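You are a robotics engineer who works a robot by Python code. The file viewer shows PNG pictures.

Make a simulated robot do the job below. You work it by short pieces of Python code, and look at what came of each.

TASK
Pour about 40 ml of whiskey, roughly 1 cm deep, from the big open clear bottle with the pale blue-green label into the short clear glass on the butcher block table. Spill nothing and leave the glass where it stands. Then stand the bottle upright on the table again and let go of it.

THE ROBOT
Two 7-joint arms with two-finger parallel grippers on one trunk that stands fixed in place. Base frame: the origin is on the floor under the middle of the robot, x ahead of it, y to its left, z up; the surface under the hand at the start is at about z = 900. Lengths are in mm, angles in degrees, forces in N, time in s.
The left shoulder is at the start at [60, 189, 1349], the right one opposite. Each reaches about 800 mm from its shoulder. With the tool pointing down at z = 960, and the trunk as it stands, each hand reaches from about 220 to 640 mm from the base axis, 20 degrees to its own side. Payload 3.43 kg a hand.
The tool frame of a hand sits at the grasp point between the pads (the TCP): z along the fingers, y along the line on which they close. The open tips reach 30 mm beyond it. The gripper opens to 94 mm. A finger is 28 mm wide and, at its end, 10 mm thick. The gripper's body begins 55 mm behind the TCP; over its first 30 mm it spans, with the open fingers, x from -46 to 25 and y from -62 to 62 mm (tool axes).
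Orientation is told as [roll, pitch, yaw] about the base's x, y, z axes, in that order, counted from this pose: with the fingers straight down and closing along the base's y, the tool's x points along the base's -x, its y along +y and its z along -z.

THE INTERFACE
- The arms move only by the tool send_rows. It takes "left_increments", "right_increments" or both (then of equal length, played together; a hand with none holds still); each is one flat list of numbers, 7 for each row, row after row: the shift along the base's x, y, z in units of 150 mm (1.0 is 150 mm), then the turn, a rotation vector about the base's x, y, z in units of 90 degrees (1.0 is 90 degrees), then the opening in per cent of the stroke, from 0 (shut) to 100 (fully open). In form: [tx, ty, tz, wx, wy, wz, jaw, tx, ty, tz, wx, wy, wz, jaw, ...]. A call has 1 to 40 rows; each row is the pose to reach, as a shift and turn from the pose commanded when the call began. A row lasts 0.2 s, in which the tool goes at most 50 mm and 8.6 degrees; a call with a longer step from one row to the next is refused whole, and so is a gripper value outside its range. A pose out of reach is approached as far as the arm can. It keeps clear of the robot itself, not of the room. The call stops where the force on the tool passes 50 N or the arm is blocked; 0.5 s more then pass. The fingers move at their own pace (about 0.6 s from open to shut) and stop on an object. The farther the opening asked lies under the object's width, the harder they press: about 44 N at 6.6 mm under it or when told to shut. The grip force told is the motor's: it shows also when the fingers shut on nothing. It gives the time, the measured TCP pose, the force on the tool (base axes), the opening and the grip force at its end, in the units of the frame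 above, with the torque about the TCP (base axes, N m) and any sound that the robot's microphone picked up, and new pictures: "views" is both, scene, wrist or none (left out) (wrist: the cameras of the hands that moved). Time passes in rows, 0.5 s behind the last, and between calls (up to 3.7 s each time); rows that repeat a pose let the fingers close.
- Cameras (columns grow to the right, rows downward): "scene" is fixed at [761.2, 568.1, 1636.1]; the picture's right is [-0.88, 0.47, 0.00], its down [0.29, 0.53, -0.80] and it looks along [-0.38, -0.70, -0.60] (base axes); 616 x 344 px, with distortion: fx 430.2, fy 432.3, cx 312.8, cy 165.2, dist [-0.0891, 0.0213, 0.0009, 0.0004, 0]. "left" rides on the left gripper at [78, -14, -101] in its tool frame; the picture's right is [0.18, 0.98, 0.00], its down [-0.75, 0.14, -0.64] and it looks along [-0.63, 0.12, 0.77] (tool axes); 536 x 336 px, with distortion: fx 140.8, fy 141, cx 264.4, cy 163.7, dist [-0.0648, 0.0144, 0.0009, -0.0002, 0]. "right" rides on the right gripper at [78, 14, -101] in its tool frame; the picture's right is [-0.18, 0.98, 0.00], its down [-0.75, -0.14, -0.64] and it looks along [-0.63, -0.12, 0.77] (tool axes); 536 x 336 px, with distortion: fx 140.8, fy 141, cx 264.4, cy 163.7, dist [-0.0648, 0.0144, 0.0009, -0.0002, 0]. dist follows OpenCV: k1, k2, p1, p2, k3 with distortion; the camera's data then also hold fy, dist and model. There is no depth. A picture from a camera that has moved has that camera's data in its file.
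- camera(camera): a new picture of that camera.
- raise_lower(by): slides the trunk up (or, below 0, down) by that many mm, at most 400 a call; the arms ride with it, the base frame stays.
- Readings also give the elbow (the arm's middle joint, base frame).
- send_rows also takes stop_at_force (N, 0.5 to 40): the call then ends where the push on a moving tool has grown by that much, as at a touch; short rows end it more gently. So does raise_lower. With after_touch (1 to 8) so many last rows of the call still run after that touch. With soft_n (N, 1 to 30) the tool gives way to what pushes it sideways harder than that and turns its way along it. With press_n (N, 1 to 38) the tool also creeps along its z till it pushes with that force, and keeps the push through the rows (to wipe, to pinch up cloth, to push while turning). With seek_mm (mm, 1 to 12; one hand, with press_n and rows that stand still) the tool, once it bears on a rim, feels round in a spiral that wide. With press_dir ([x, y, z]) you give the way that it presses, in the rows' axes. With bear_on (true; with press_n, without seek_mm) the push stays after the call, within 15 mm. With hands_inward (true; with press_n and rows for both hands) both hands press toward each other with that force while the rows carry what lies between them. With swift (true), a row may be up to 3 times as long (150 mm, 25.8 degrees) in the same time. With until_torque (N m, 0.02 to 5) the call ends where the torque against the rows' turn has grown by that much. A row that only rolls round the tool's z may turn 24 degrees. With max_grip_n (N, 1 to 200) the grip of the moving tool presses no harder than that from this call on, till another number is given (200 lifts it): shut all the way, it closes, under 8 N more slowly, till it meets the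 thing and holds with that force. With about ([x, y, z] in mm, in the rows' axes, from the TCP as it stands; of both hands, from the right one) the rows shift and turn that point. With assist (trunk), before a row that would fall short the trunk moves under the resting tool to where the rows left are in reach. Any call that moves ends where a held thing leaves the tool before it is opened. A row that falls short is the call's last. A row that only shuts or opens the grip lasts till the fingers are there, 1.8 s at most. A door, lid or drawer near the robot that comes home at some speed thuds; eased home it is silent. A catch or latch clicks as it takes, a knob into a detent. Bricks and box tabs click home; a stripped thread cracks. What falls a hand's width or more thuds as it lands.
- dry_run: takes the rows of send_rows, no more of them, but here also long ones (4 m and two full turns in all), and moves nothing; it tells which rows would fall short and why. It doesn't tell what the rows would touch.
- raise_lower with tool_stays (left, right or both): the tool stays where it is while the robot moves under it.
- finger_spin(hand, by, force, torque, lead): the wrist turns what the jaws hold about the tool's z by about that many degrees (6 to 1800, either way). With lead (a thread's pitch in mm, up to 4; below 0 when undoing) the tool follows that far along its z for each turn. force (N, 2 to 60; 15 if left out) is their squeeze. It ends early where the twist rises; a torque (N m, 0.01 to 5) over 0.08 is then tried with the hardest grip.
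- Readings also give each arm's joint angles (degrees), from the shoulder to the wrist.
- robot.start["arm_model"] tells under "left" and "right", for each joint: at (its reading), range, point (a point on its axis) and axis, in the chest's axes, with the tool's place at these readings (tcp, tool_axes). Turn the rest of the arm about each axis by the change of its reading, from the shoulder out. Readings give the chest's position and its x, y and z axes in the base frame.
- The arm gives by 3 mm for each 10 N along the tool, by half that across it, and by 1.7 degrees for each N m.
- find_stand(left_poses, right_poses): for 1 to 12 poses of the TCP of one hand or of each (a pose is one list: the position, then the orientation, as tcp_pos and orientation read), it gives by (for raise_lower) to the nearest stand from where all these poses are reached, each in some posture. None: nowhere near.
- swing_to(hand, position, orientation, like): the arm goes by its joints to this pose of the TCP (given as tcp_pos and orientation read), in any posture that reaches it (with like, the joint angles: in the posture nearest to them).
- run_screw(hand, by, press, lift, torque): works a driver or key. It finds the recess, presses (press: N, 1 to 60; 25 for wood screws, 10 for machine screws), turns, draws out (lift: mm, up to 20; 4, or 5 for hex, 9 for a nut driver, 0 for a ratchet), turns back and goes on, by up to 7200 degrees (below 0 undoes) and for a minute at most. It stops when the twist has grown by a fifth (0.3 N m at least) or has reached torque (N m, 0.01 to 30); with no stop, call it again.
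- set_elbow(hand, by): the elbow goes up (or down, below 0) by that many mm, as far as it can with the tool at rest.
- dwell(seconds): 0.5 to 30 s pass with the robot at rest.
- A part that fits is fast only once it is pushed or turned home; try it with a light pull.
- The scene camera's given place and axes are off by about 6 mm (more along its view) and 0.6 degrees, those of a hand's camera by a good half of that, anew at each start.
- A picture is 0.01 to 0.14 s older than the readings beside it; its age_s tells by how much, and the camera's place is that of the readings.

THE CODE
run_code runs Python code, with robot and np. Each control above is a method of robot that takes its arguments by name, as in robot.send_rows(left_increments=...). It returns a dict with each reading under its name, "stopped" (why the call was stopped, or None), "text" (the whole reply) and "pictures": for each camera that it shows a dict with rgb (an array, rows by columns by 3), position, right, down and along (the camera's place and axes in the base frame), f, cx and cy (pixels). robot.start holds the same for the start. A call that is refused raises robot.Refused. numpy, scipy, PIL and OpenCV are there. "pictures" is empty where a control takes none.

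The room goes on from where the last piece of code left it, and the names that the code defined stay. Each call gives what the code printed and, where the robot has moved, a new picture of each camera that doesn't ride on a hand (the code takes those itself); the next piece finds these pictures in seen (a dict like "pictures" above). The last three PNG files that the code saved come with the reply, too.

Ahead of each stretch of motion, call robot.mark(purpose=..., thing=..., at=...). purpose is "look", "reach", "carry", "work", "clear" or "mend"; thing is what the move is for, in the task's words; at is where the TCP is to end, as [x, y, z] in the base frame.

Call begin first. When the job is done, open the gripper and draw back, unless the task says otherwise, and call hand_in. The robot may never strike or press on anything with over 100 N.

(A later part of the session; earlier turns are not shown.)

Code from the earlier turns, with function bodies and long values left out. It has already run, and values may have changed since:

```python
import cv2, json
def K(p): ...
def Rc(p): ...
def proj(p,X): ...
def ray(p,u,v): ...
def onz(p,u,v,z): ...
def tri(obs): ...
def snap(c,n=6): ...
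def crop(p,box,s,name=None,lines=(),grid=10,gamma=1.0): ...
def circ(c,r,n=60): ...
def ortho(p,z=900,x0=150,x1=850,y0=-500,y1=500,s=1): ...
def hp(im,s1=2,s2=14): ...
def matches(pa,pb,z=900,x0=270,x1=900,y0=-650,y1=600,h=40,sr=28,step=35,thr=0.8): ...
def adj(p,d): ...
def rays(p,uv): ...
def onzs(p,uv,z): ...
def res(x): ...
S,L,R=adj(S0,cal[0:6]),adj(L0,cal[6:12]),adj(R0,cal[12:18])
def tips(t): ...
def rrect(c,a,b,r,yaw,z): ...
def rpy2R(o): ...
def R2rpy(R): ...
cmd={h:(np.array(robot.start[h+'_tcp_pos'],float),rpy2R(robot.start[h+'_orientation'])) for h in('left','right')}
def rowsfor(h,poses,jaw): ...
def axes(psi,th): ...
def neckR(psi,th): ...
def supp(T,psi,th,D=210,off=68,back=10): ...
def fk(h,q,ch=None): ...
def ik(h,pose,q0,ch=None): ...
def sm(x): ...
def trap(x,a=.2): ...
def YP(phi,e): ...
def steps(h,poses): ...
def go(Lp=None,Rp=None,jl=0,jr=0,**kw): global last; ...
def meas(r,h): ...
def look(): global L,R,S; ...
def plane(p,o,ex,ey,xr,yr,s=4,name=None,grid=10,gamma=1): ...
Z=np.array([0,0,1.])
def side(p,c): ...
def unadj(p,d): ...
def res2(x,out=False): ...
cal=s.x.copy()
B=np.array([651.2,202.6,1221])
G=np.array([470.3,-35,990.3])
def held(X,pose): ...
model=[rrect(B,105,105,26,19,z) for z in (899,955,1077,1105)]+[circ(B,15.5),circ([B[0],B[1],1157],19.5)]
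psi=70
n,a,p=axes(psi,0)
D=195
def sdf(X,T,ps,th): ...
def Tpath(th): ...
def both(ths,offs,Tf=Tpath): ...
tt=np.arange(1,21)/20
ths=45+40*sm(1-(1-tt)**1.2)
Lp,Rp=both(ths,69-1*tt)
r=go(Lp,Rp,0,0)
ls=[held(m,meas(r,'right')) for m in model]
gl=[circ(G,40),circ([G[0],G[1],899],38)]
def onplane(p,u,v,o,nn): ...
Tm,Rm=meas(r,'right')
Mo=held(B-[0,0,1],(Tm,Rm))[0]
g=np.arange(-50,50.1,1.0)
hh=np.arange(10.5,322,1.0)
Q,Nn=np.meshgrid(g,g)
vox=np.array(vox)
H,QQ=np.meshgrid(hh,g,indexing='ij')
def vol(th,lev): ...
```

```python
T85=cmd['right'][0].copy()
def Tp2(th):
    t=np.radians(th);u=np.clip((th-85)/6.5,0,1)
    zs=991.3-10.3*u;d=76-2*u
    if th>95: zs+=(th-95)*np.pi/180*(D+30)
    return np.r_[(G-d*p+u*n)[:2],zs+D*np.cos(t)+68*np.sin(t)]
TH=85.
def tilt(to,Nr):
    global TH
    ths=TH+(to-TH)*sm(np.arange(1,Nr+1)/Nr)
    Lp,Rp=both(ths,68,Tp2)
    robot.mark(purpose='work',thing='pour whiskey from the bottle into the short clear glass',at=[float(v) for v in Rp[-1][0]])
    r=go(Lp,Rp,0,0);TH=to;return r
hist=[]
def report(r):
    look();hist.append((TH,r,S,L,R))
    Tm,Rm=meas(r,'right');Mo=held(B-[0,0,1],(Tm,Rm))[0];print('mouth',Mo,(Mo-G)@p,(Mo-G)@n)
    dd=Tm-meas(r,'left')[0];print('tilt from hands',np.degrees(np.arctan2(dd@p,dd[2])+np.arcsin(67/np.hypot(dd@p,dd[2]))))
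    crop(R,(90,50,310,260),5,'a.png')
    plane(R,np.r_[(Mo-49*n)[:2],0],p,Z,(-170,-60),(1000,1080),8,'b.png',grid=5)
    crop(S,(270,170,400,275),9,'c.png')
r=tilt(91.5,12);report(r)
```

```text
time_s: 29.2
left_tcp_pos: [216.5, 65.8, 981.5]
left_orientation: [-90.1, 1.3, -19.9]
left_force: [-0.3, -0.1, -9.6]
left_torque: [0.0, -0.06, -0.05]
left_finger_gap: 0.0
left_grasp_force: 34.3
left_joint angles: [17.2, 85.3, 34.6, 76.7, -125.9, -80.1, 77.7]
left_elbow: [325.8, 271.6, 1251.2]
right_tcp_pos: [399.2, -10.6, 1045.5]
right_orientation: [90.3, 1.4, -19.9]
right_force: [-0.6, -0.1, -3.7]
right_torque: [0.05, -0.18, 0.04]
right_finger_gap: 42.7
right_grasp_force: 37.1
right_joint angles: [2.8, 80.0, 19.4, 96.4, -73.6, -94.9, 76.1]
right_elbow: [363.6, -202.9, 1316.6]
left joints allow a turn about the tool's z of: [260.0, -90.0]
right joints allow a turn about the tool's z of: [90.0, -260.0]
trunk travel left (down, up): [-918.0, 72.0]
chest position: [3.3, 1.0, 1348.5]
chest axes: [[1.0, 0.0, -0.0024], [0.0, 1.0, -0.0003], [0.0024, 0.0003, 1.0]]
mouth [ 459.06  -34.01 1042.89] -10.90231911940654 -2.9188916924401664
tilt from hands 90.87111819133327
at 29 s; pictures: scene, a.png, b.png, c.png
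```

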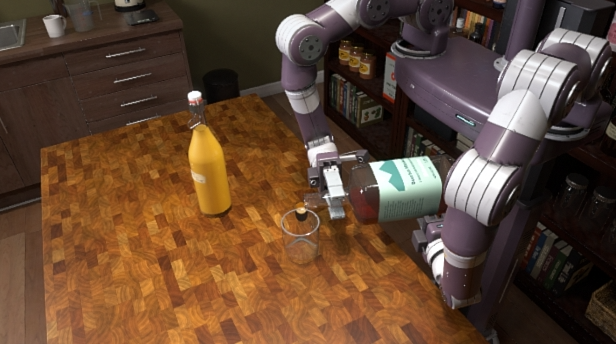

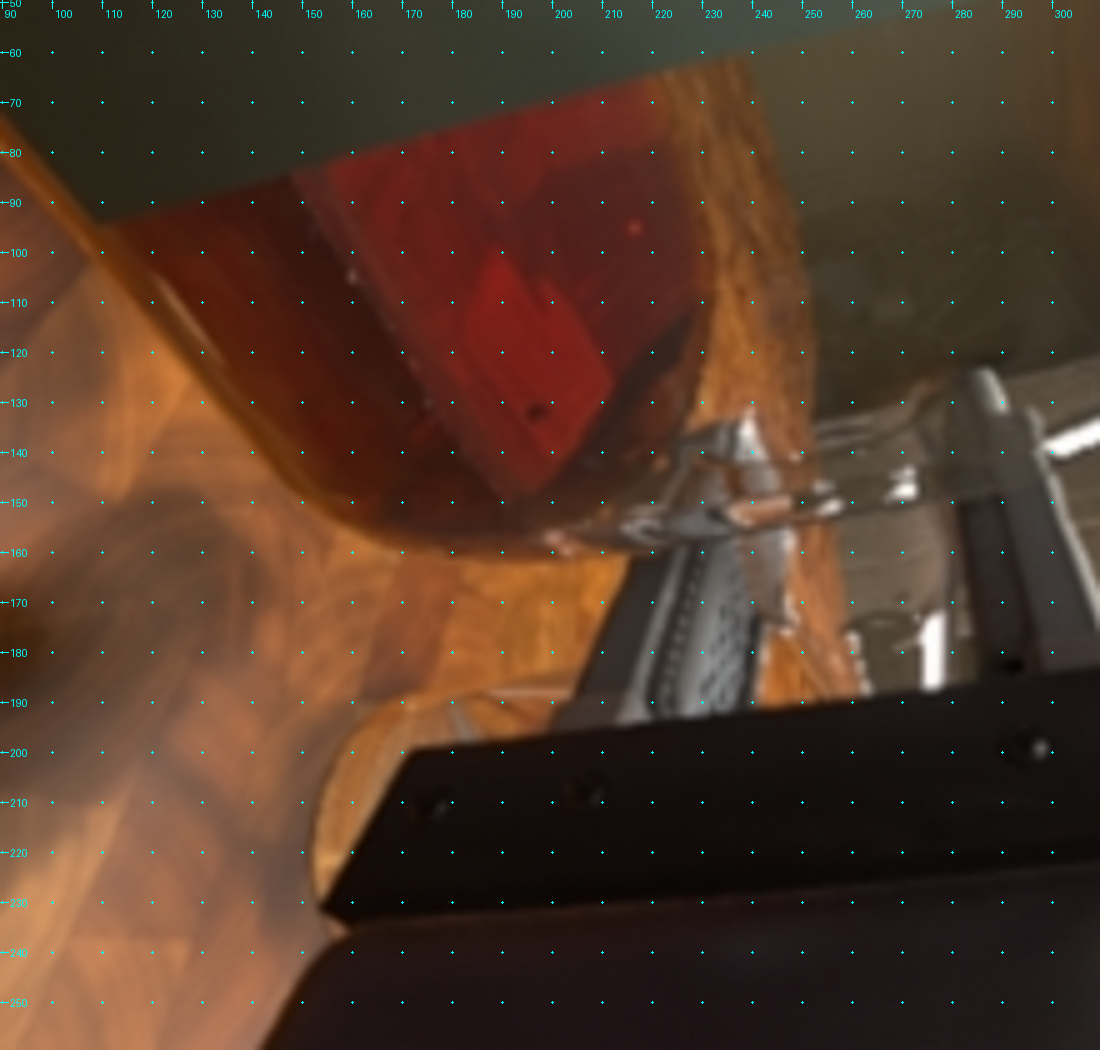

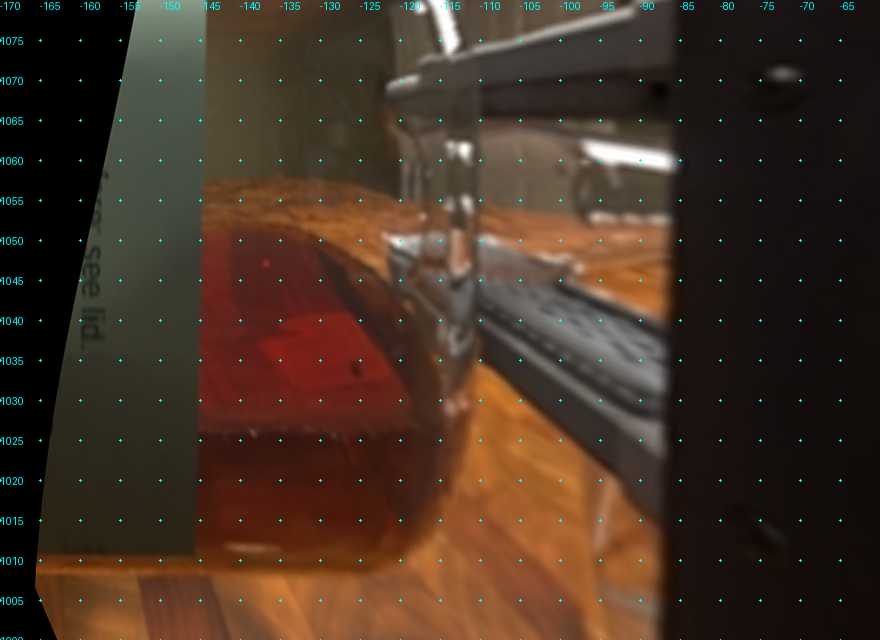

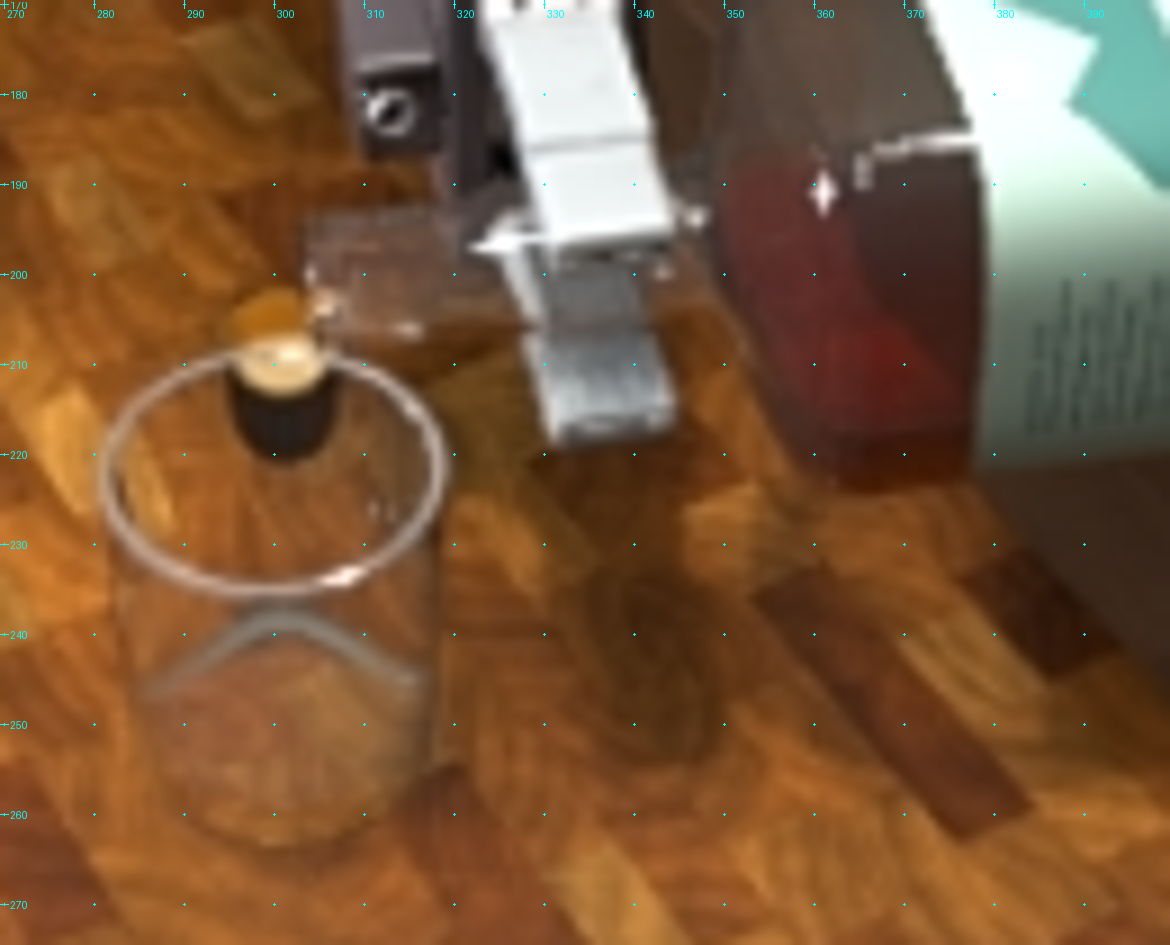

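```python
def weigh(sec):
    d=robot.dwell(seconds=sec);fl,fr=np.array(d['left_mean force']),np.array(d['right_mean force']);print(d['time_s'],fl,fr,fl+fr,d['left_tcp_pos'],d['right_tcp_pos']);return (fl+fr)[2]
W0=[weigh(2) for i in range(3)]
print(np.mean(W0))
Sb=adj(snap('scene',20),cal[0:6]);Rb=adj(snap('right',12),cal[12:18])
a1=robot.camera(camera='scene')['pictures']['scene']['rgb'].astype(float);print(np.std(a1-Sb['rgb']))
crop(L,(0,0,536,336),3,'b.png',grid=20)
```

```text
31.4 [-0.83  0.47 -9.2 ] [ 0.62 -0.4  -3.95] [ -0.21   0.07 -13.15] [216.5, 65.9, 981.5] [399.2, -10.5, 1045.4]
33.4 [-0.84  0.5  -9.26] [ 0.73 -0.53 -3.88] [ -0.11  -0.03 -13.14] [216.5, 65.9, 981.5] [399.2, -10.5, 1045.4]
35.4 [-0.83  0.33 -9.23] [ 0.7  -0.41 -3.81] [ -0.13  -0.08 -13.04] [216.5, 65.9, 981.5] [399.2, -10.5, 1045.4]
-13.11
0.8416605666036836
at 35 s; pictures: scene, b.png
```

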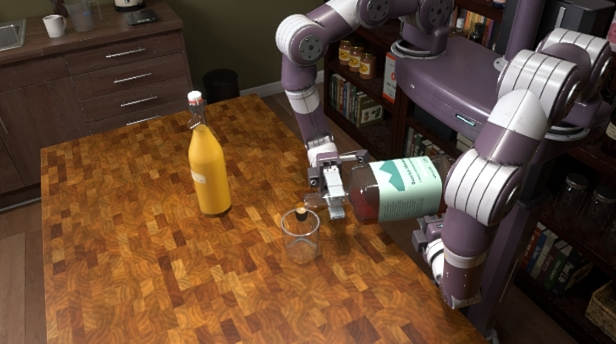

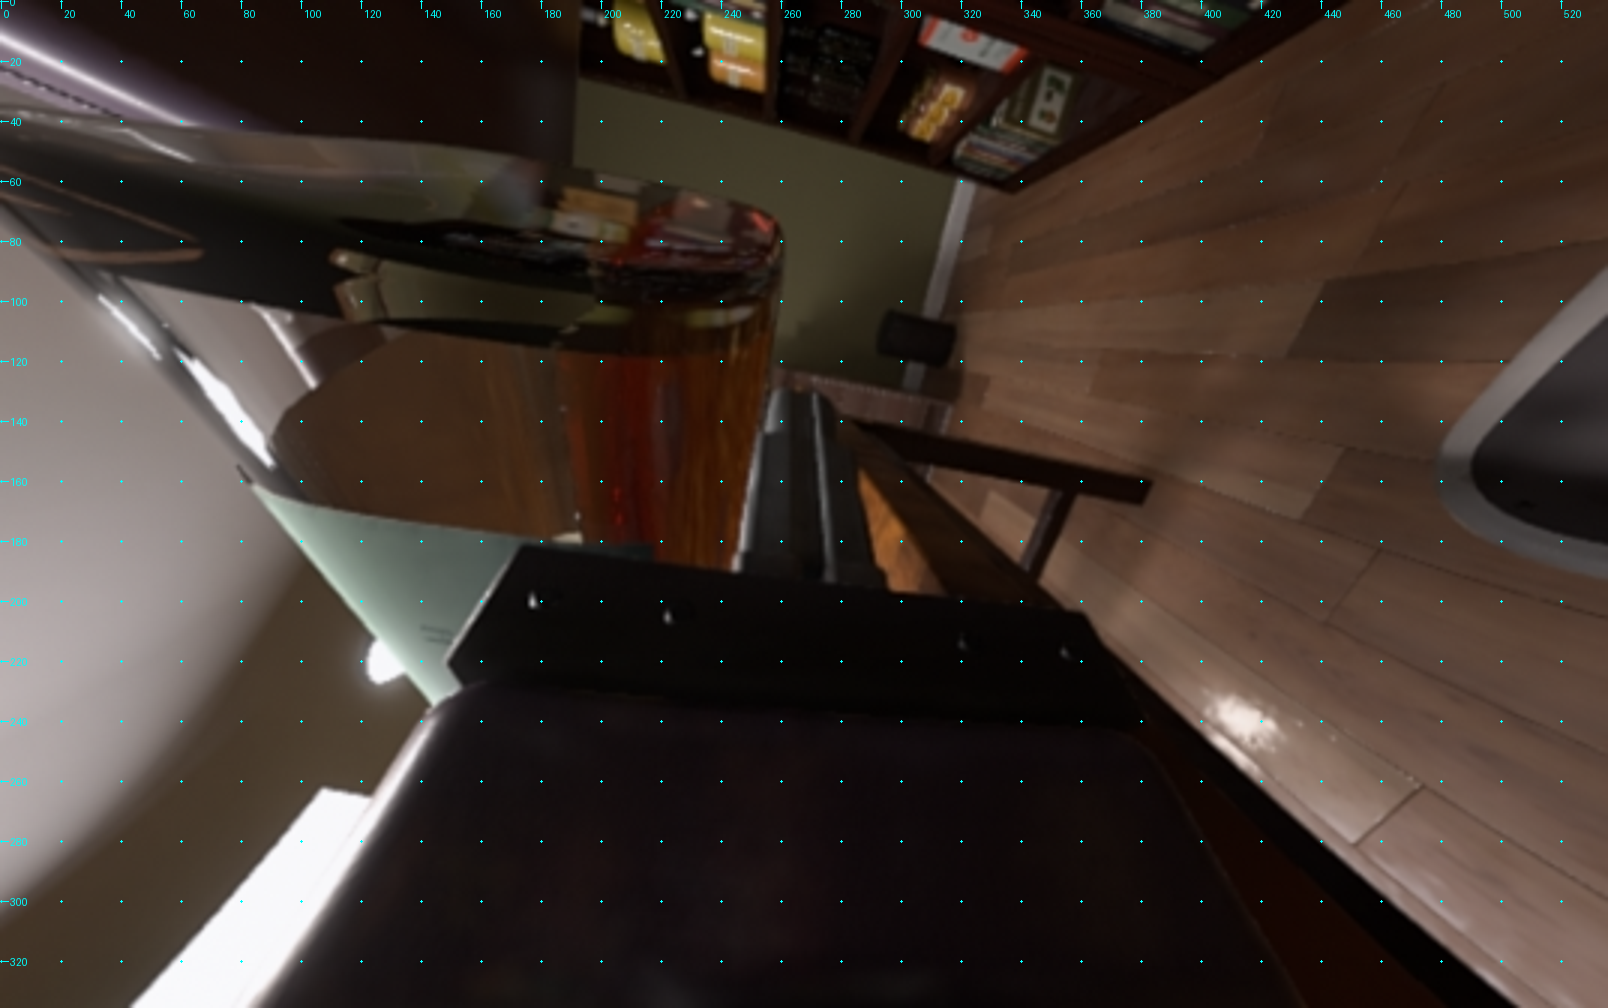

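```python
def report(r):
    look();hist.append((TH,r,S,L,R))
    Tm,Rm=meas(r,'right');Mo=held(B-[0,0,1],(Tm,Rm))[0];print('mouth',Mo,(Mo-G)@p,(Mo-G)@n)
    dd=Tm-meas(r,'left')[0];print('tilt from hands',np.degrees(np.arctan2(dd@p,dd[2])+np.arcsin(67/np.hypot(dd@p,dd[2]))))
    crop(R,(130,110,290,250),7,'a.png')
    plane(R,Mo-49*n,p,Z,(-150,-100),(-35,10),14,'b.png',grid=5,gamma=.7)
    crop(S,(270,180,380,275),10,'c.png')
r=tilt(92.5,5);report(r)
```

```text
time_s: 36.9
left_tcp_pos: [217.7, 66.0, 982.3]
left_orientation: [-90.0, 2.3, -20.0]
left_force: [1.7, -2.1, -9.3]
left_torque: [0.02, 0.0, -0.07]
left_finger_gap: 0.0
left_grasp_force: 33.8
left_joint angles: [17.3, 85.5, 34.4, 76.7, -126.1, -80.1, 78.8]
left_elbow: [324.2, 272.3, 1251.7]
right_tcp_pos: [400.0, -9.0, 1042.2]
right_orientation: [90.1, 2.5, -20.2]
right_force: [-1.9, 1.4, -4.0]
right_torque: [0.17, -0.05, -0.14]
right_finger_gap: 42.7
right_grasp_force: 36.4
right_joint angles: [2.8, 80.8, 19.2, 95.7, -73.4, -94.8, 77.4]
right_elbow: [366.6, -201.4, 1311.1]
left joints allow a turn about the tool's z of: [260.0, -90.0]
right joints allow a turn about the tool's z of: [90.0, -260.0]
trunk travel left (down, up): [-918.0, 72.0]
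chest position: [3.3, 1.1, 1348.5]
chest axes: [[1.0, 0.0, -0.0025], [0.0, 1.0, -0.0004], [0.0025, 0.0004, 1.0]]
mouth [ 459.67  -32.71 1038.36] -10.76838715195816 -1.4815850876365075
tilt from hands 92.07732726159611
at 37 s; pictures: scene, a.png, b.png, c.png
```

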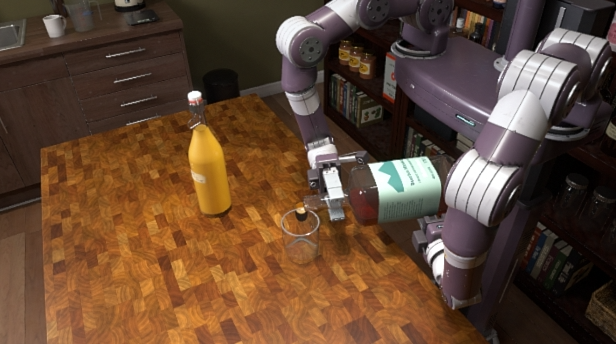

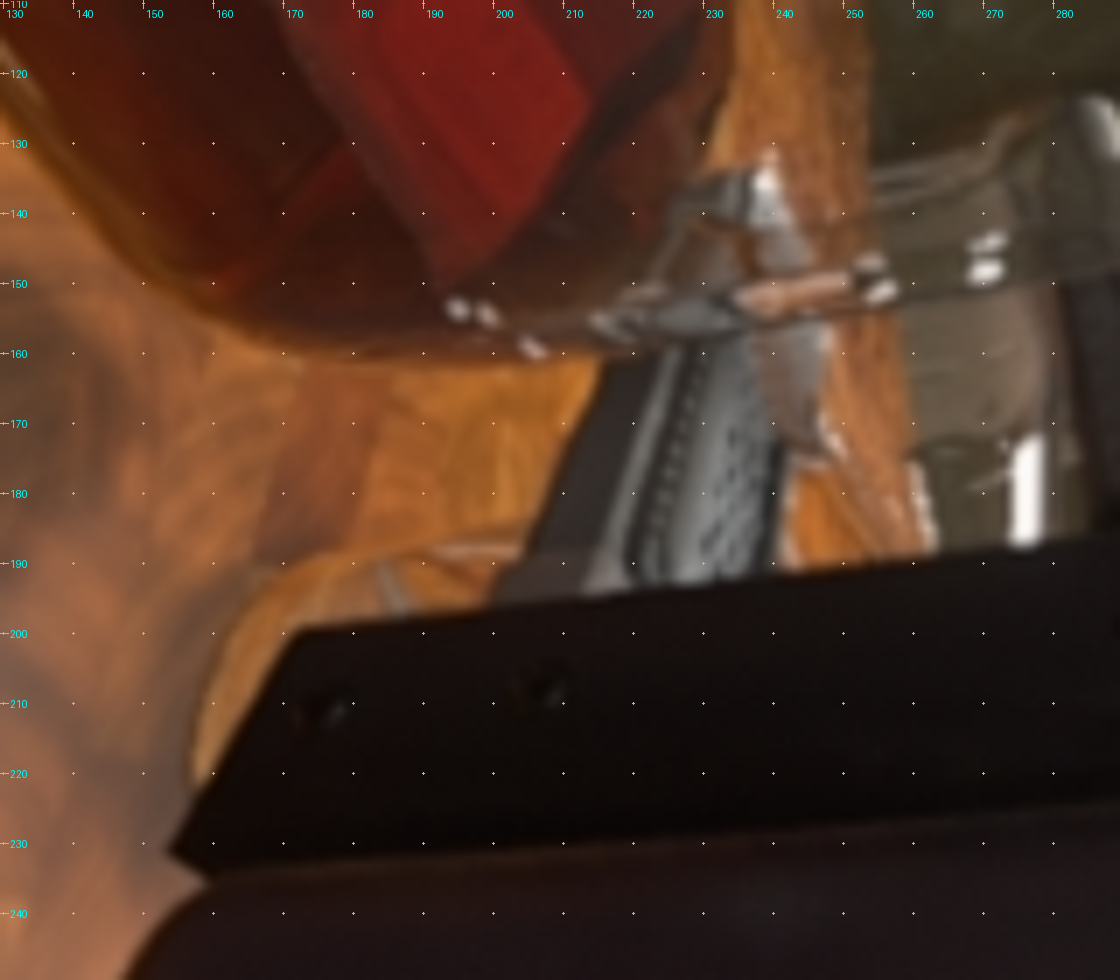

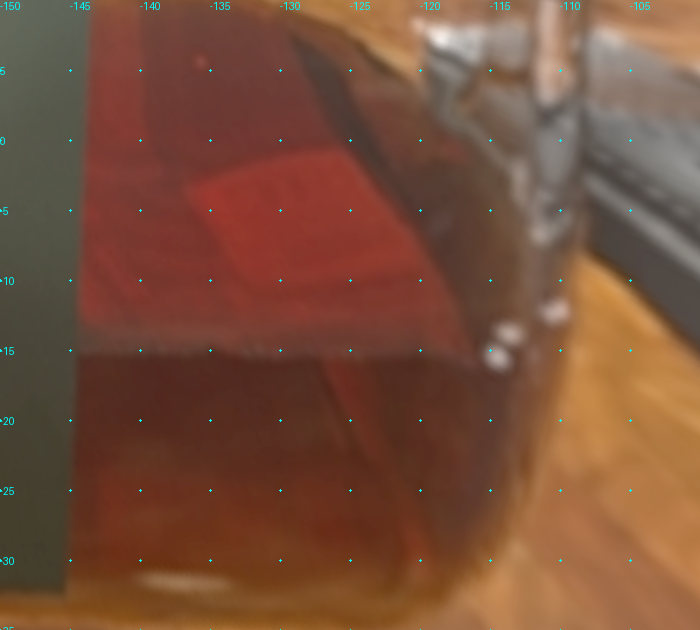

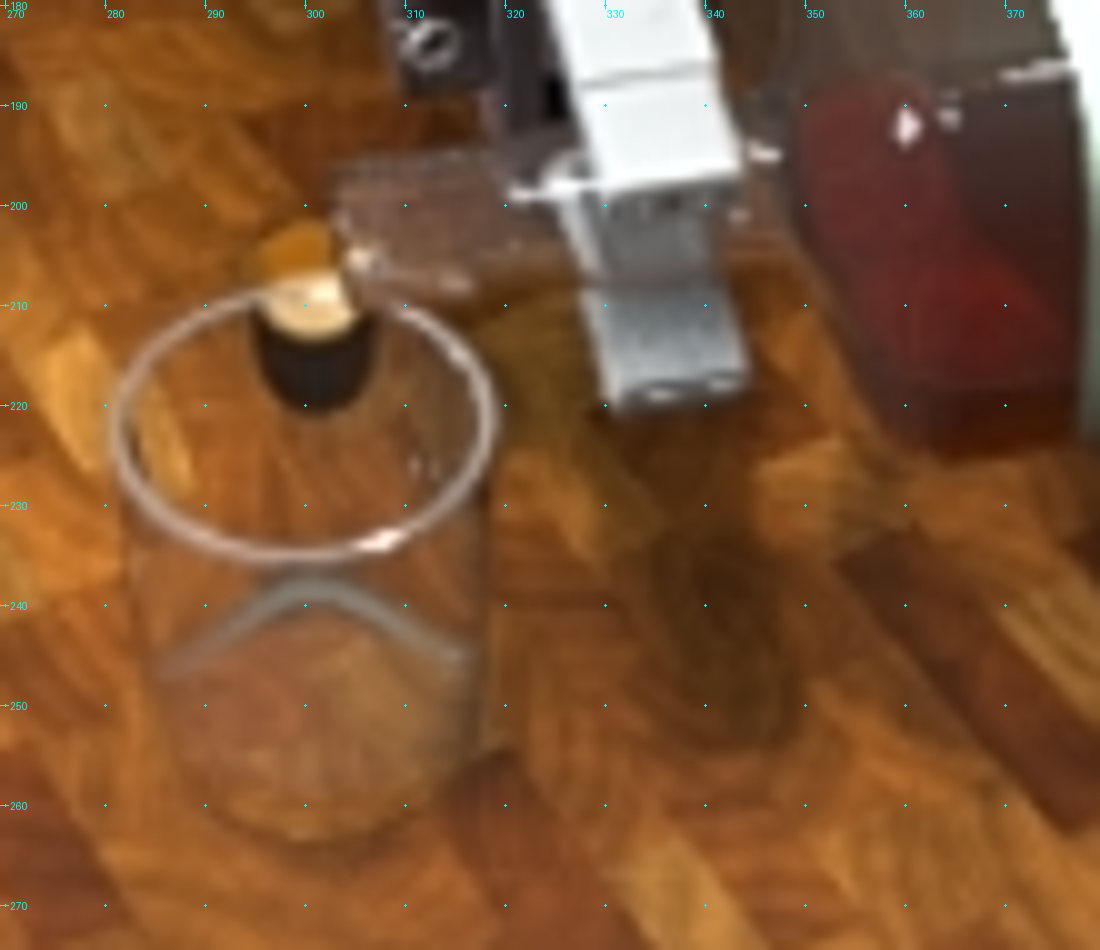

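```python
r=tilt(93.2,5);report(r)
```

```text
time_s: 39.0
left_tcp_pos: [215.1, 66.7, 982.3]
left_orientation: [-90.0, 3.1, -20.0]
left_force: [-1.8, 0.2, -9.2]
left_torque: [-0.1, -0.12, -0.07]
left_finger_gap: 0.0
left_grasp_force: 34.6
left_joint angles: [17.4, 85.6, 34.4, 76.8, -126.2, -79.9, 79.5]
left_elbow: [324.2, 272.3, 1251.7]
right_tcp_pos: [399.4, -8.6, 1041.0]
right_orientation: [90.1, 2.8, -20.1]
right_force: [1.0, -0.1, -5.2]
right_torque: [0.11, -0.12, 0.04]
right_finger_gap: 42.7
right_grasp_force: 37.3
right_joint angles: [2.7, 80.9, 19.2, 95.6, -73.3, -94.7, 77.6]
right_elbow: [365.2, -204.0, 1311.2]
left joints allow a turn about the tool's z of: [260.0, -90.0]
right joints allow a turn about the tool's z of: [90.0, -260.0]
trunk travel left (down, up): [-918.0, 72.0]
chest position: [2.8, 1.2, 1348.2]
chest axes: [[1.0, 0.0, -0.0024], [0.0, 1.0, -0.0004], [0.0024, 0.0004, 1.0]]
mouth [ 459.1   -32.2  1036.83] -11.486814762771335 -1.1988576024609372
tilt from hands 92.40606211447121
at 40 s; pictures: scene, a.png, b.png, c.png
```

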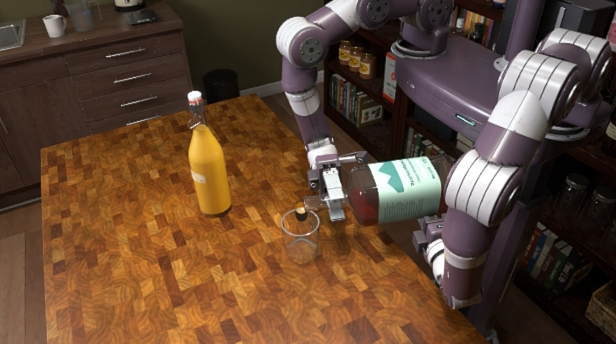

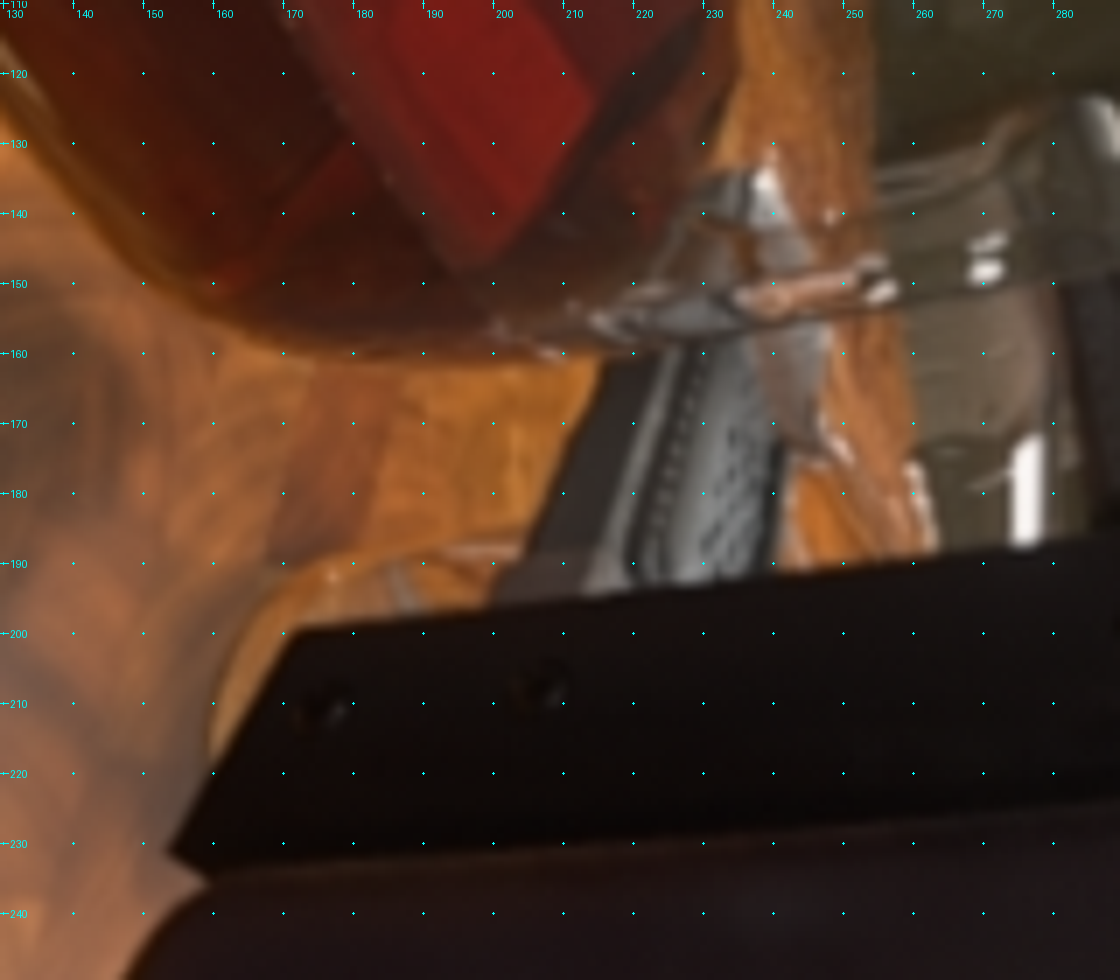

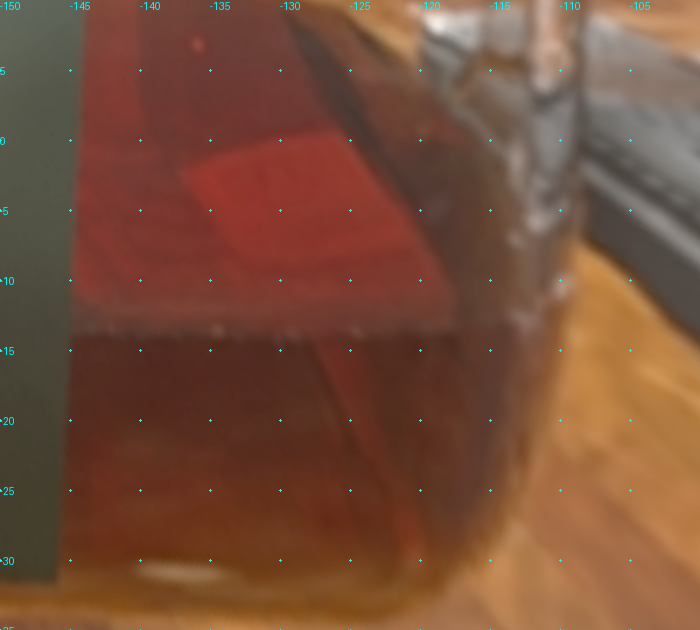

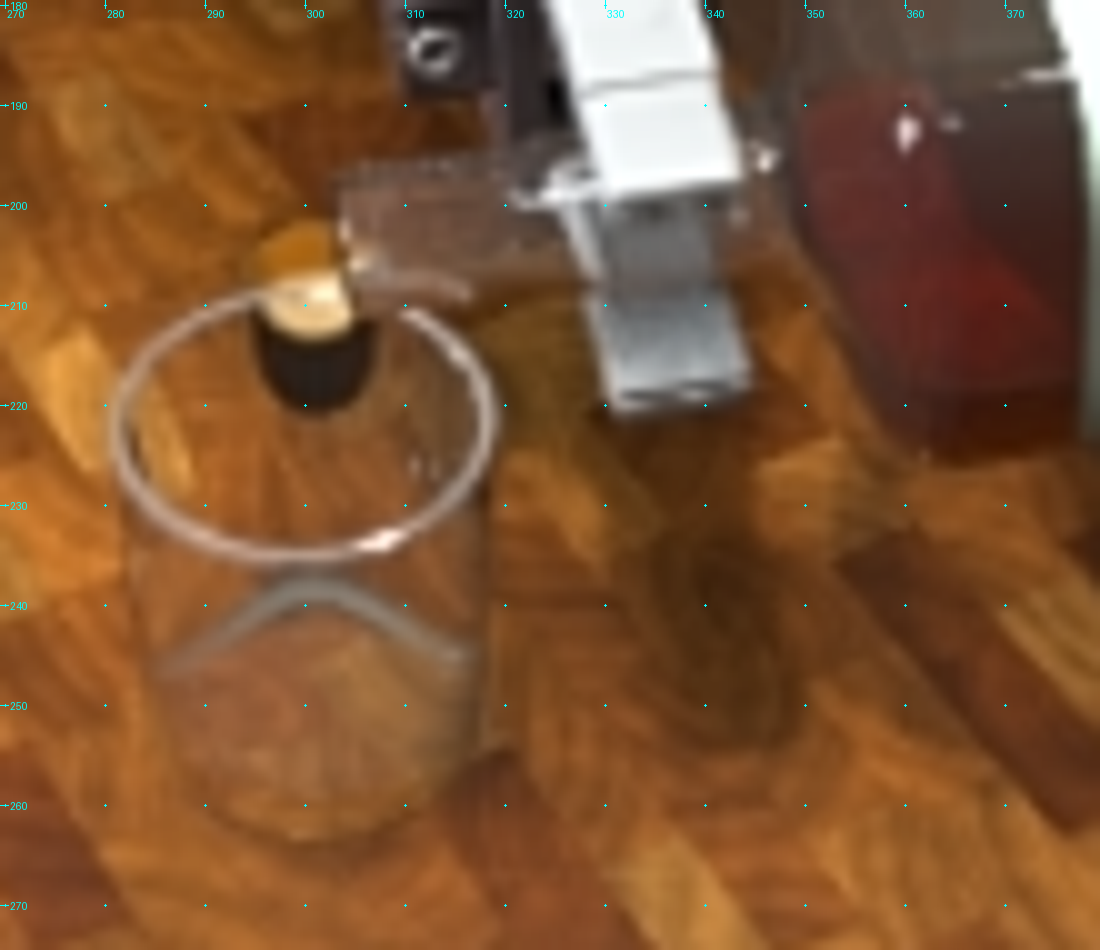

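```python
r=tilt(93.8,4);report(r)
```

```text
time_s: 40.5
left_tcp_pos: [215.1, 67.1, 982.2]
left_orientation: [-90.1, 3.5, -20.0]
left_force: [1.8, -1.0, -8.2]
left_torque: [-0.05, -0.03, -0.03]
left_finger_gap: 0.0
left_grasp_force: 33.9
left_joint angles: [17.5, 85.6, 34.4, 76.8, -126.3, -79.9, 79.9]
left_elbow: [324.6, 275.0, 1251.0]
right_tcp_pos: [400.1, -8.8, 1037.0]
right_orientation: [90.2, 3.5, -20.0]
right_force: [-2.2, 0.9, -4.4]
right_torque: [0.05, -0.02, 0.11]
right_finger_gap: 42.7
right_grasp_force: 37.2
right_joint angles: [2.7, 81.7, 19.0, 94.8, -73.4, -94.9, 78.6]
right_elbow: [365.5, -201.8, 1309.1]
left joints allow a turn about the tool's z of: [260.0, -90.0]
right joints allow a turn about the tool's z of: [90.0, -260.0]
trunk travel left (down, up): [-918.0, 72.0]
chest position: [2.9, 1.2, 1348.2]
chest axes: [[1.0, 0.0, -0.0025], [0.0, 1.0, -0.0004], [0.0025, 0.0004, 1.0]]
mouth [ 459.79  -32.27 1032.04] -10.813600168171348 -1.033581574452584
tilt from hands 93.53055647757257
at 41 s; pictures: scene, a.png, b.png, c.png
```

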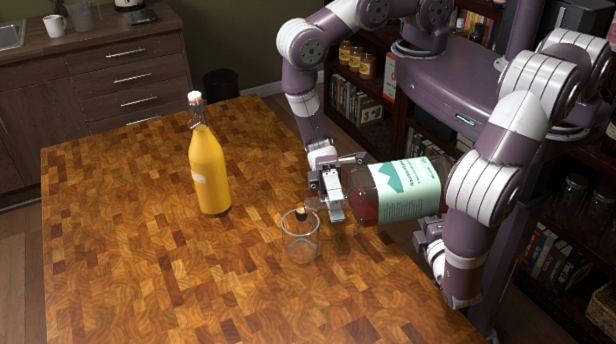

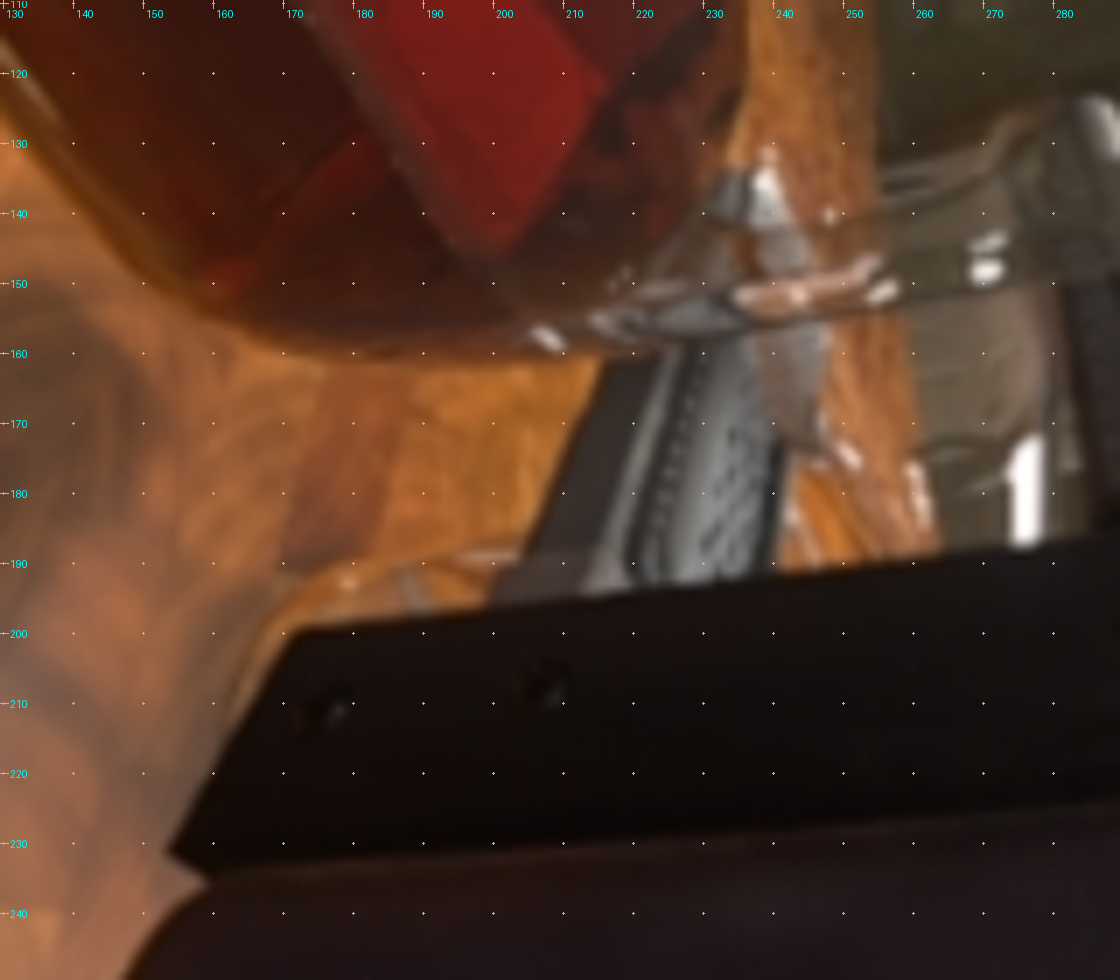

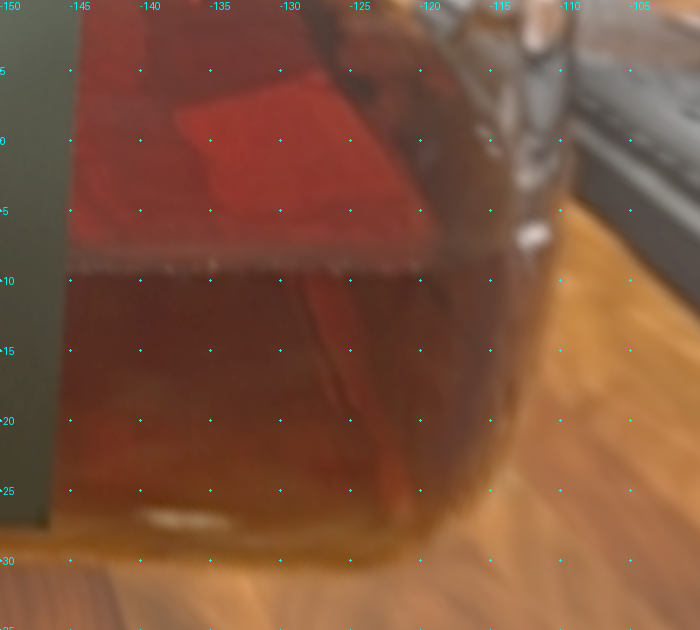

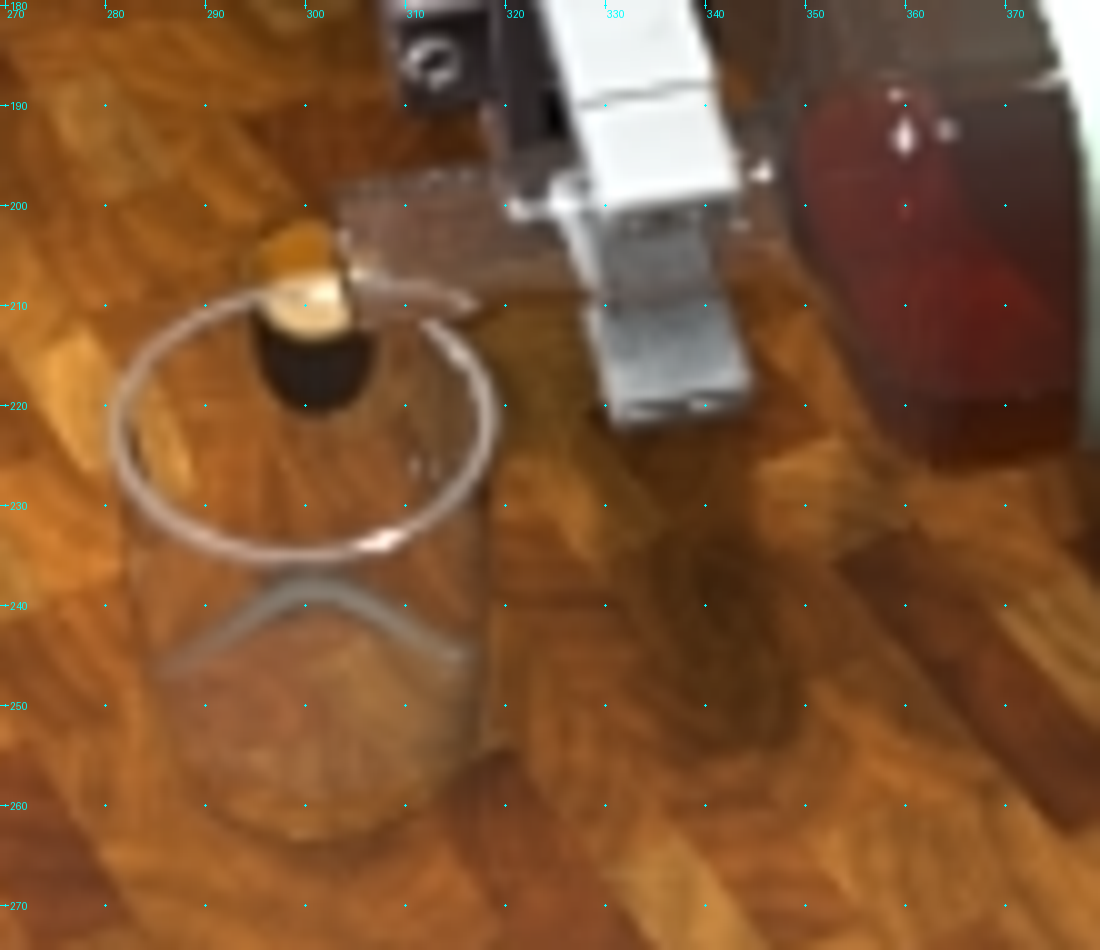

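```python
W0.append(weigh(2));report(r)
def diffim(Sa,Sb_,box=(275,190,335,270),s=12,name='b.png',k=4):
    a=Sa['rgb'].astype(float);b=Sb_['rgb'].astype(float)
    gain=b[230:330,100:260].mean((0,1))/a[230:330,100:260].mean((0,1))
    q=dict(Sa);q['rgb']=np.clip(128+k*(a*gain-b),0,255).astype(np.uint8);crop(q,box,s,name)
diffim(S,Sb)
```

```text
43.0 [ 2.49 -0.89 -8.68] [-2.52  1.04 -4.38] [ -0.03   0.15 -13.06] [215.1, 67.1, 982.3] [400.2, -8.8, 1037.0]
mouth [ 459.79  -32.27 1032.04] -10.813600168171348 -1.033581574452584
tilt from hands 93.53055647757257
at 43 s; pictures: scene, a.png, c.png, b.png
```

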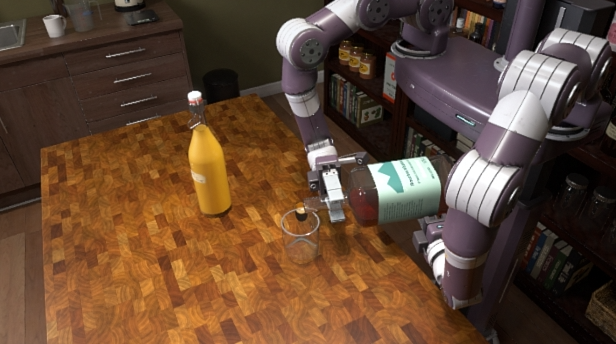

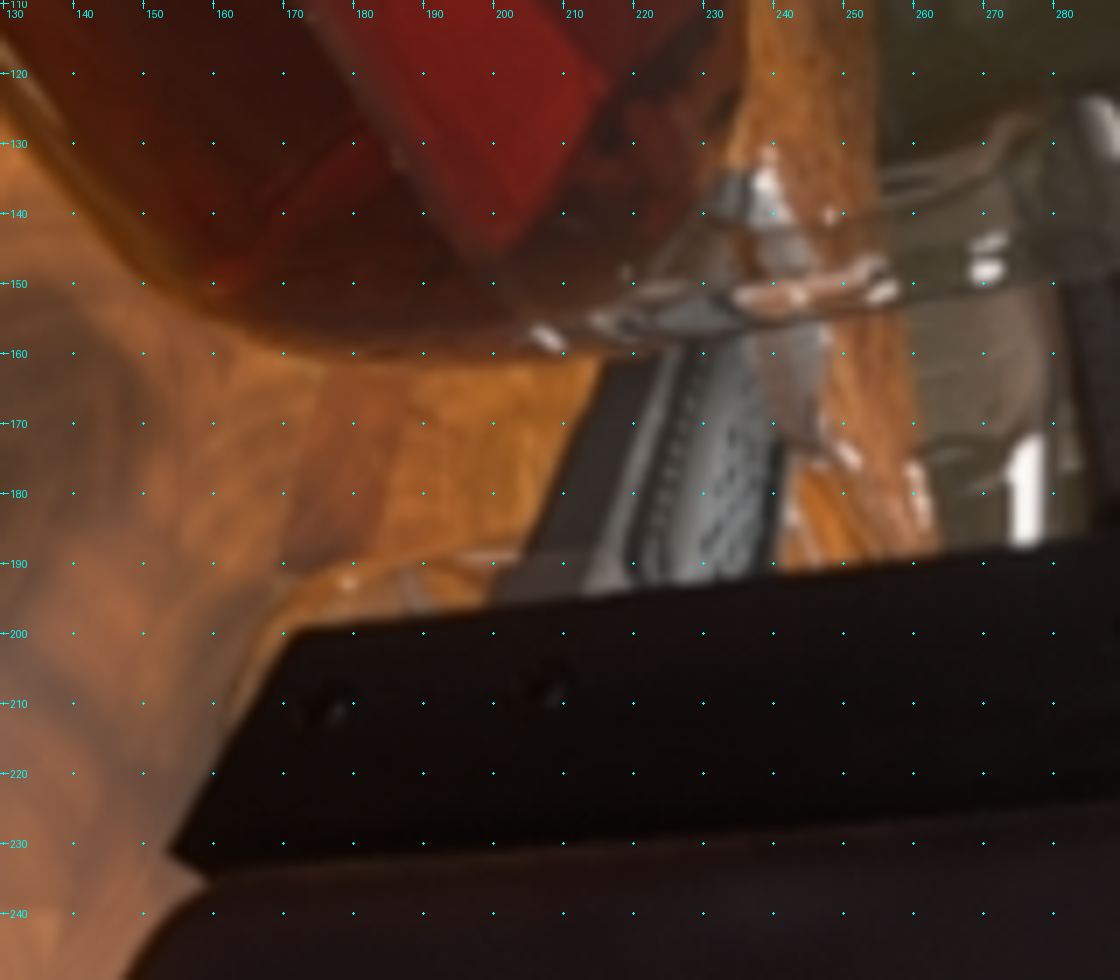

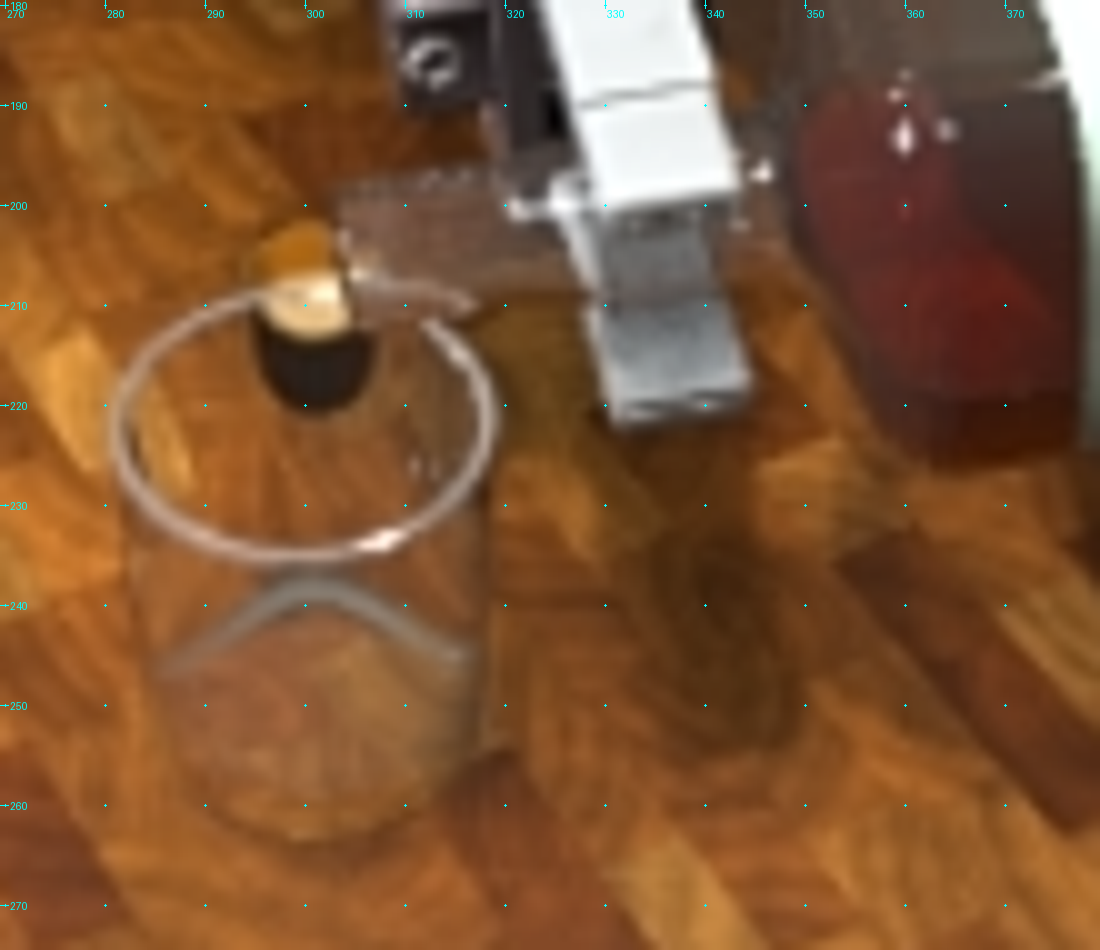

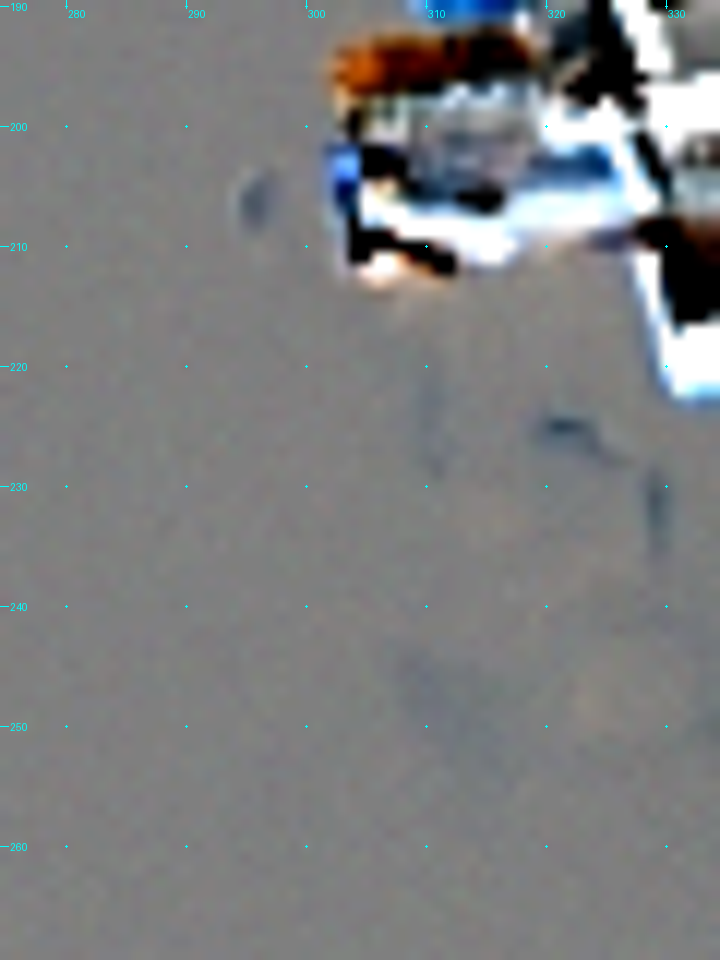

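```python
def change():
    a=snap('scene',2)['rgb'].astype(float);b=Sb['rgb'].astype(float)
    gain=b[230:330,100:260].mean((0,1))/a[230:330,100:260].mean((0,1))
    d=np.abs(cv2.GaussianBlur(a*gain-b,(0,0),.8)).max(2)[219:262,287:308];return d.max(),d.mean()
import io,contextlib
for k in range(3):
    with contextlib.redirect_stdout(io.StringIO()): r=tilt(TH+.6,4)
    c=change();print(TH,r['time_s'],r['stopped'],r['left_tcp_pos'],r['right_tcp_pos'],c)
    if c[0]>9 or r['stopped']: break
report(r);diffim(S,Sb);print(r['text'])
```

```text
94.39999999999999 44.1 None [214.7, 67.0, 982.3] [400.4, -7.6, 1036.4] (np.float64(2.083308286124683), np.float64(0.49820019337317173))
94.99999999999999 45.1 None [214.8, 67.6, 981.8] [400.4, -8.7, 1033.8] (np.float64(2.3123051374979133), np.float64(0.5625447459849638))
95.59999999999998 46.2 None [214.2, 67.7, 983.5] [400.4, -7.4, 1033.4] (np.float64(3.5527070290145595), np.float64(0.7412713427483609))
mouth [ 459.94  -30.7  1026.32] -11.207426520727148 0.49614768427449435
tilt from hands 94.94185407165008
time_s: 46.2
left_tcp_pos: [214.2, 67.7, 983.5]
left_orientation: [-90.2, 5.4, -20.0]
left_force: [-0.3, 1.2, -9.8]
left_torque: [-0.1, -0.09, 0.01]
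left_finger_gap: 0.0
left_grasp_force: 33.8
left_joint angles: [17.9, 85.1, 34.5, 77.6, -126.6, -79.6, 81.5]
left_elbow: [327.0, 273.0, 1253.6]
right_tcp_pos: [400.4, -7.4, 1033.4]
right_orientation: [90.2, 5.4, -19.9]
right_force: [0.2, -1.0, -3.2]
right_torque: [0.15, 0.07, 0.07]
right_finger_gap: 42.7
right_grasp_force: 36.8
right_joint angles: [2.5, 82.4, 18.7, 94.1, -73.3, -94.8, 80.6]
right_elbow: [364.8, -200.1, 1302.1]
left joints allow a turn about the tool's z of: [260.0, -90.0]
right joints allow a turn about the tool's z of: [90.0, -260.0]
trunk travel left (down, up): [-918.0, 72.0]
chest position: [2.9, 1.2, 1348.2]
chest axes: [[1.0, 0.0, -0.0025], [0.0, 1.0, -0.0004], [0.0025, 0.0004, 1.0]]
at 48 s; pictures: scene, a.png, c.png, b.png
```

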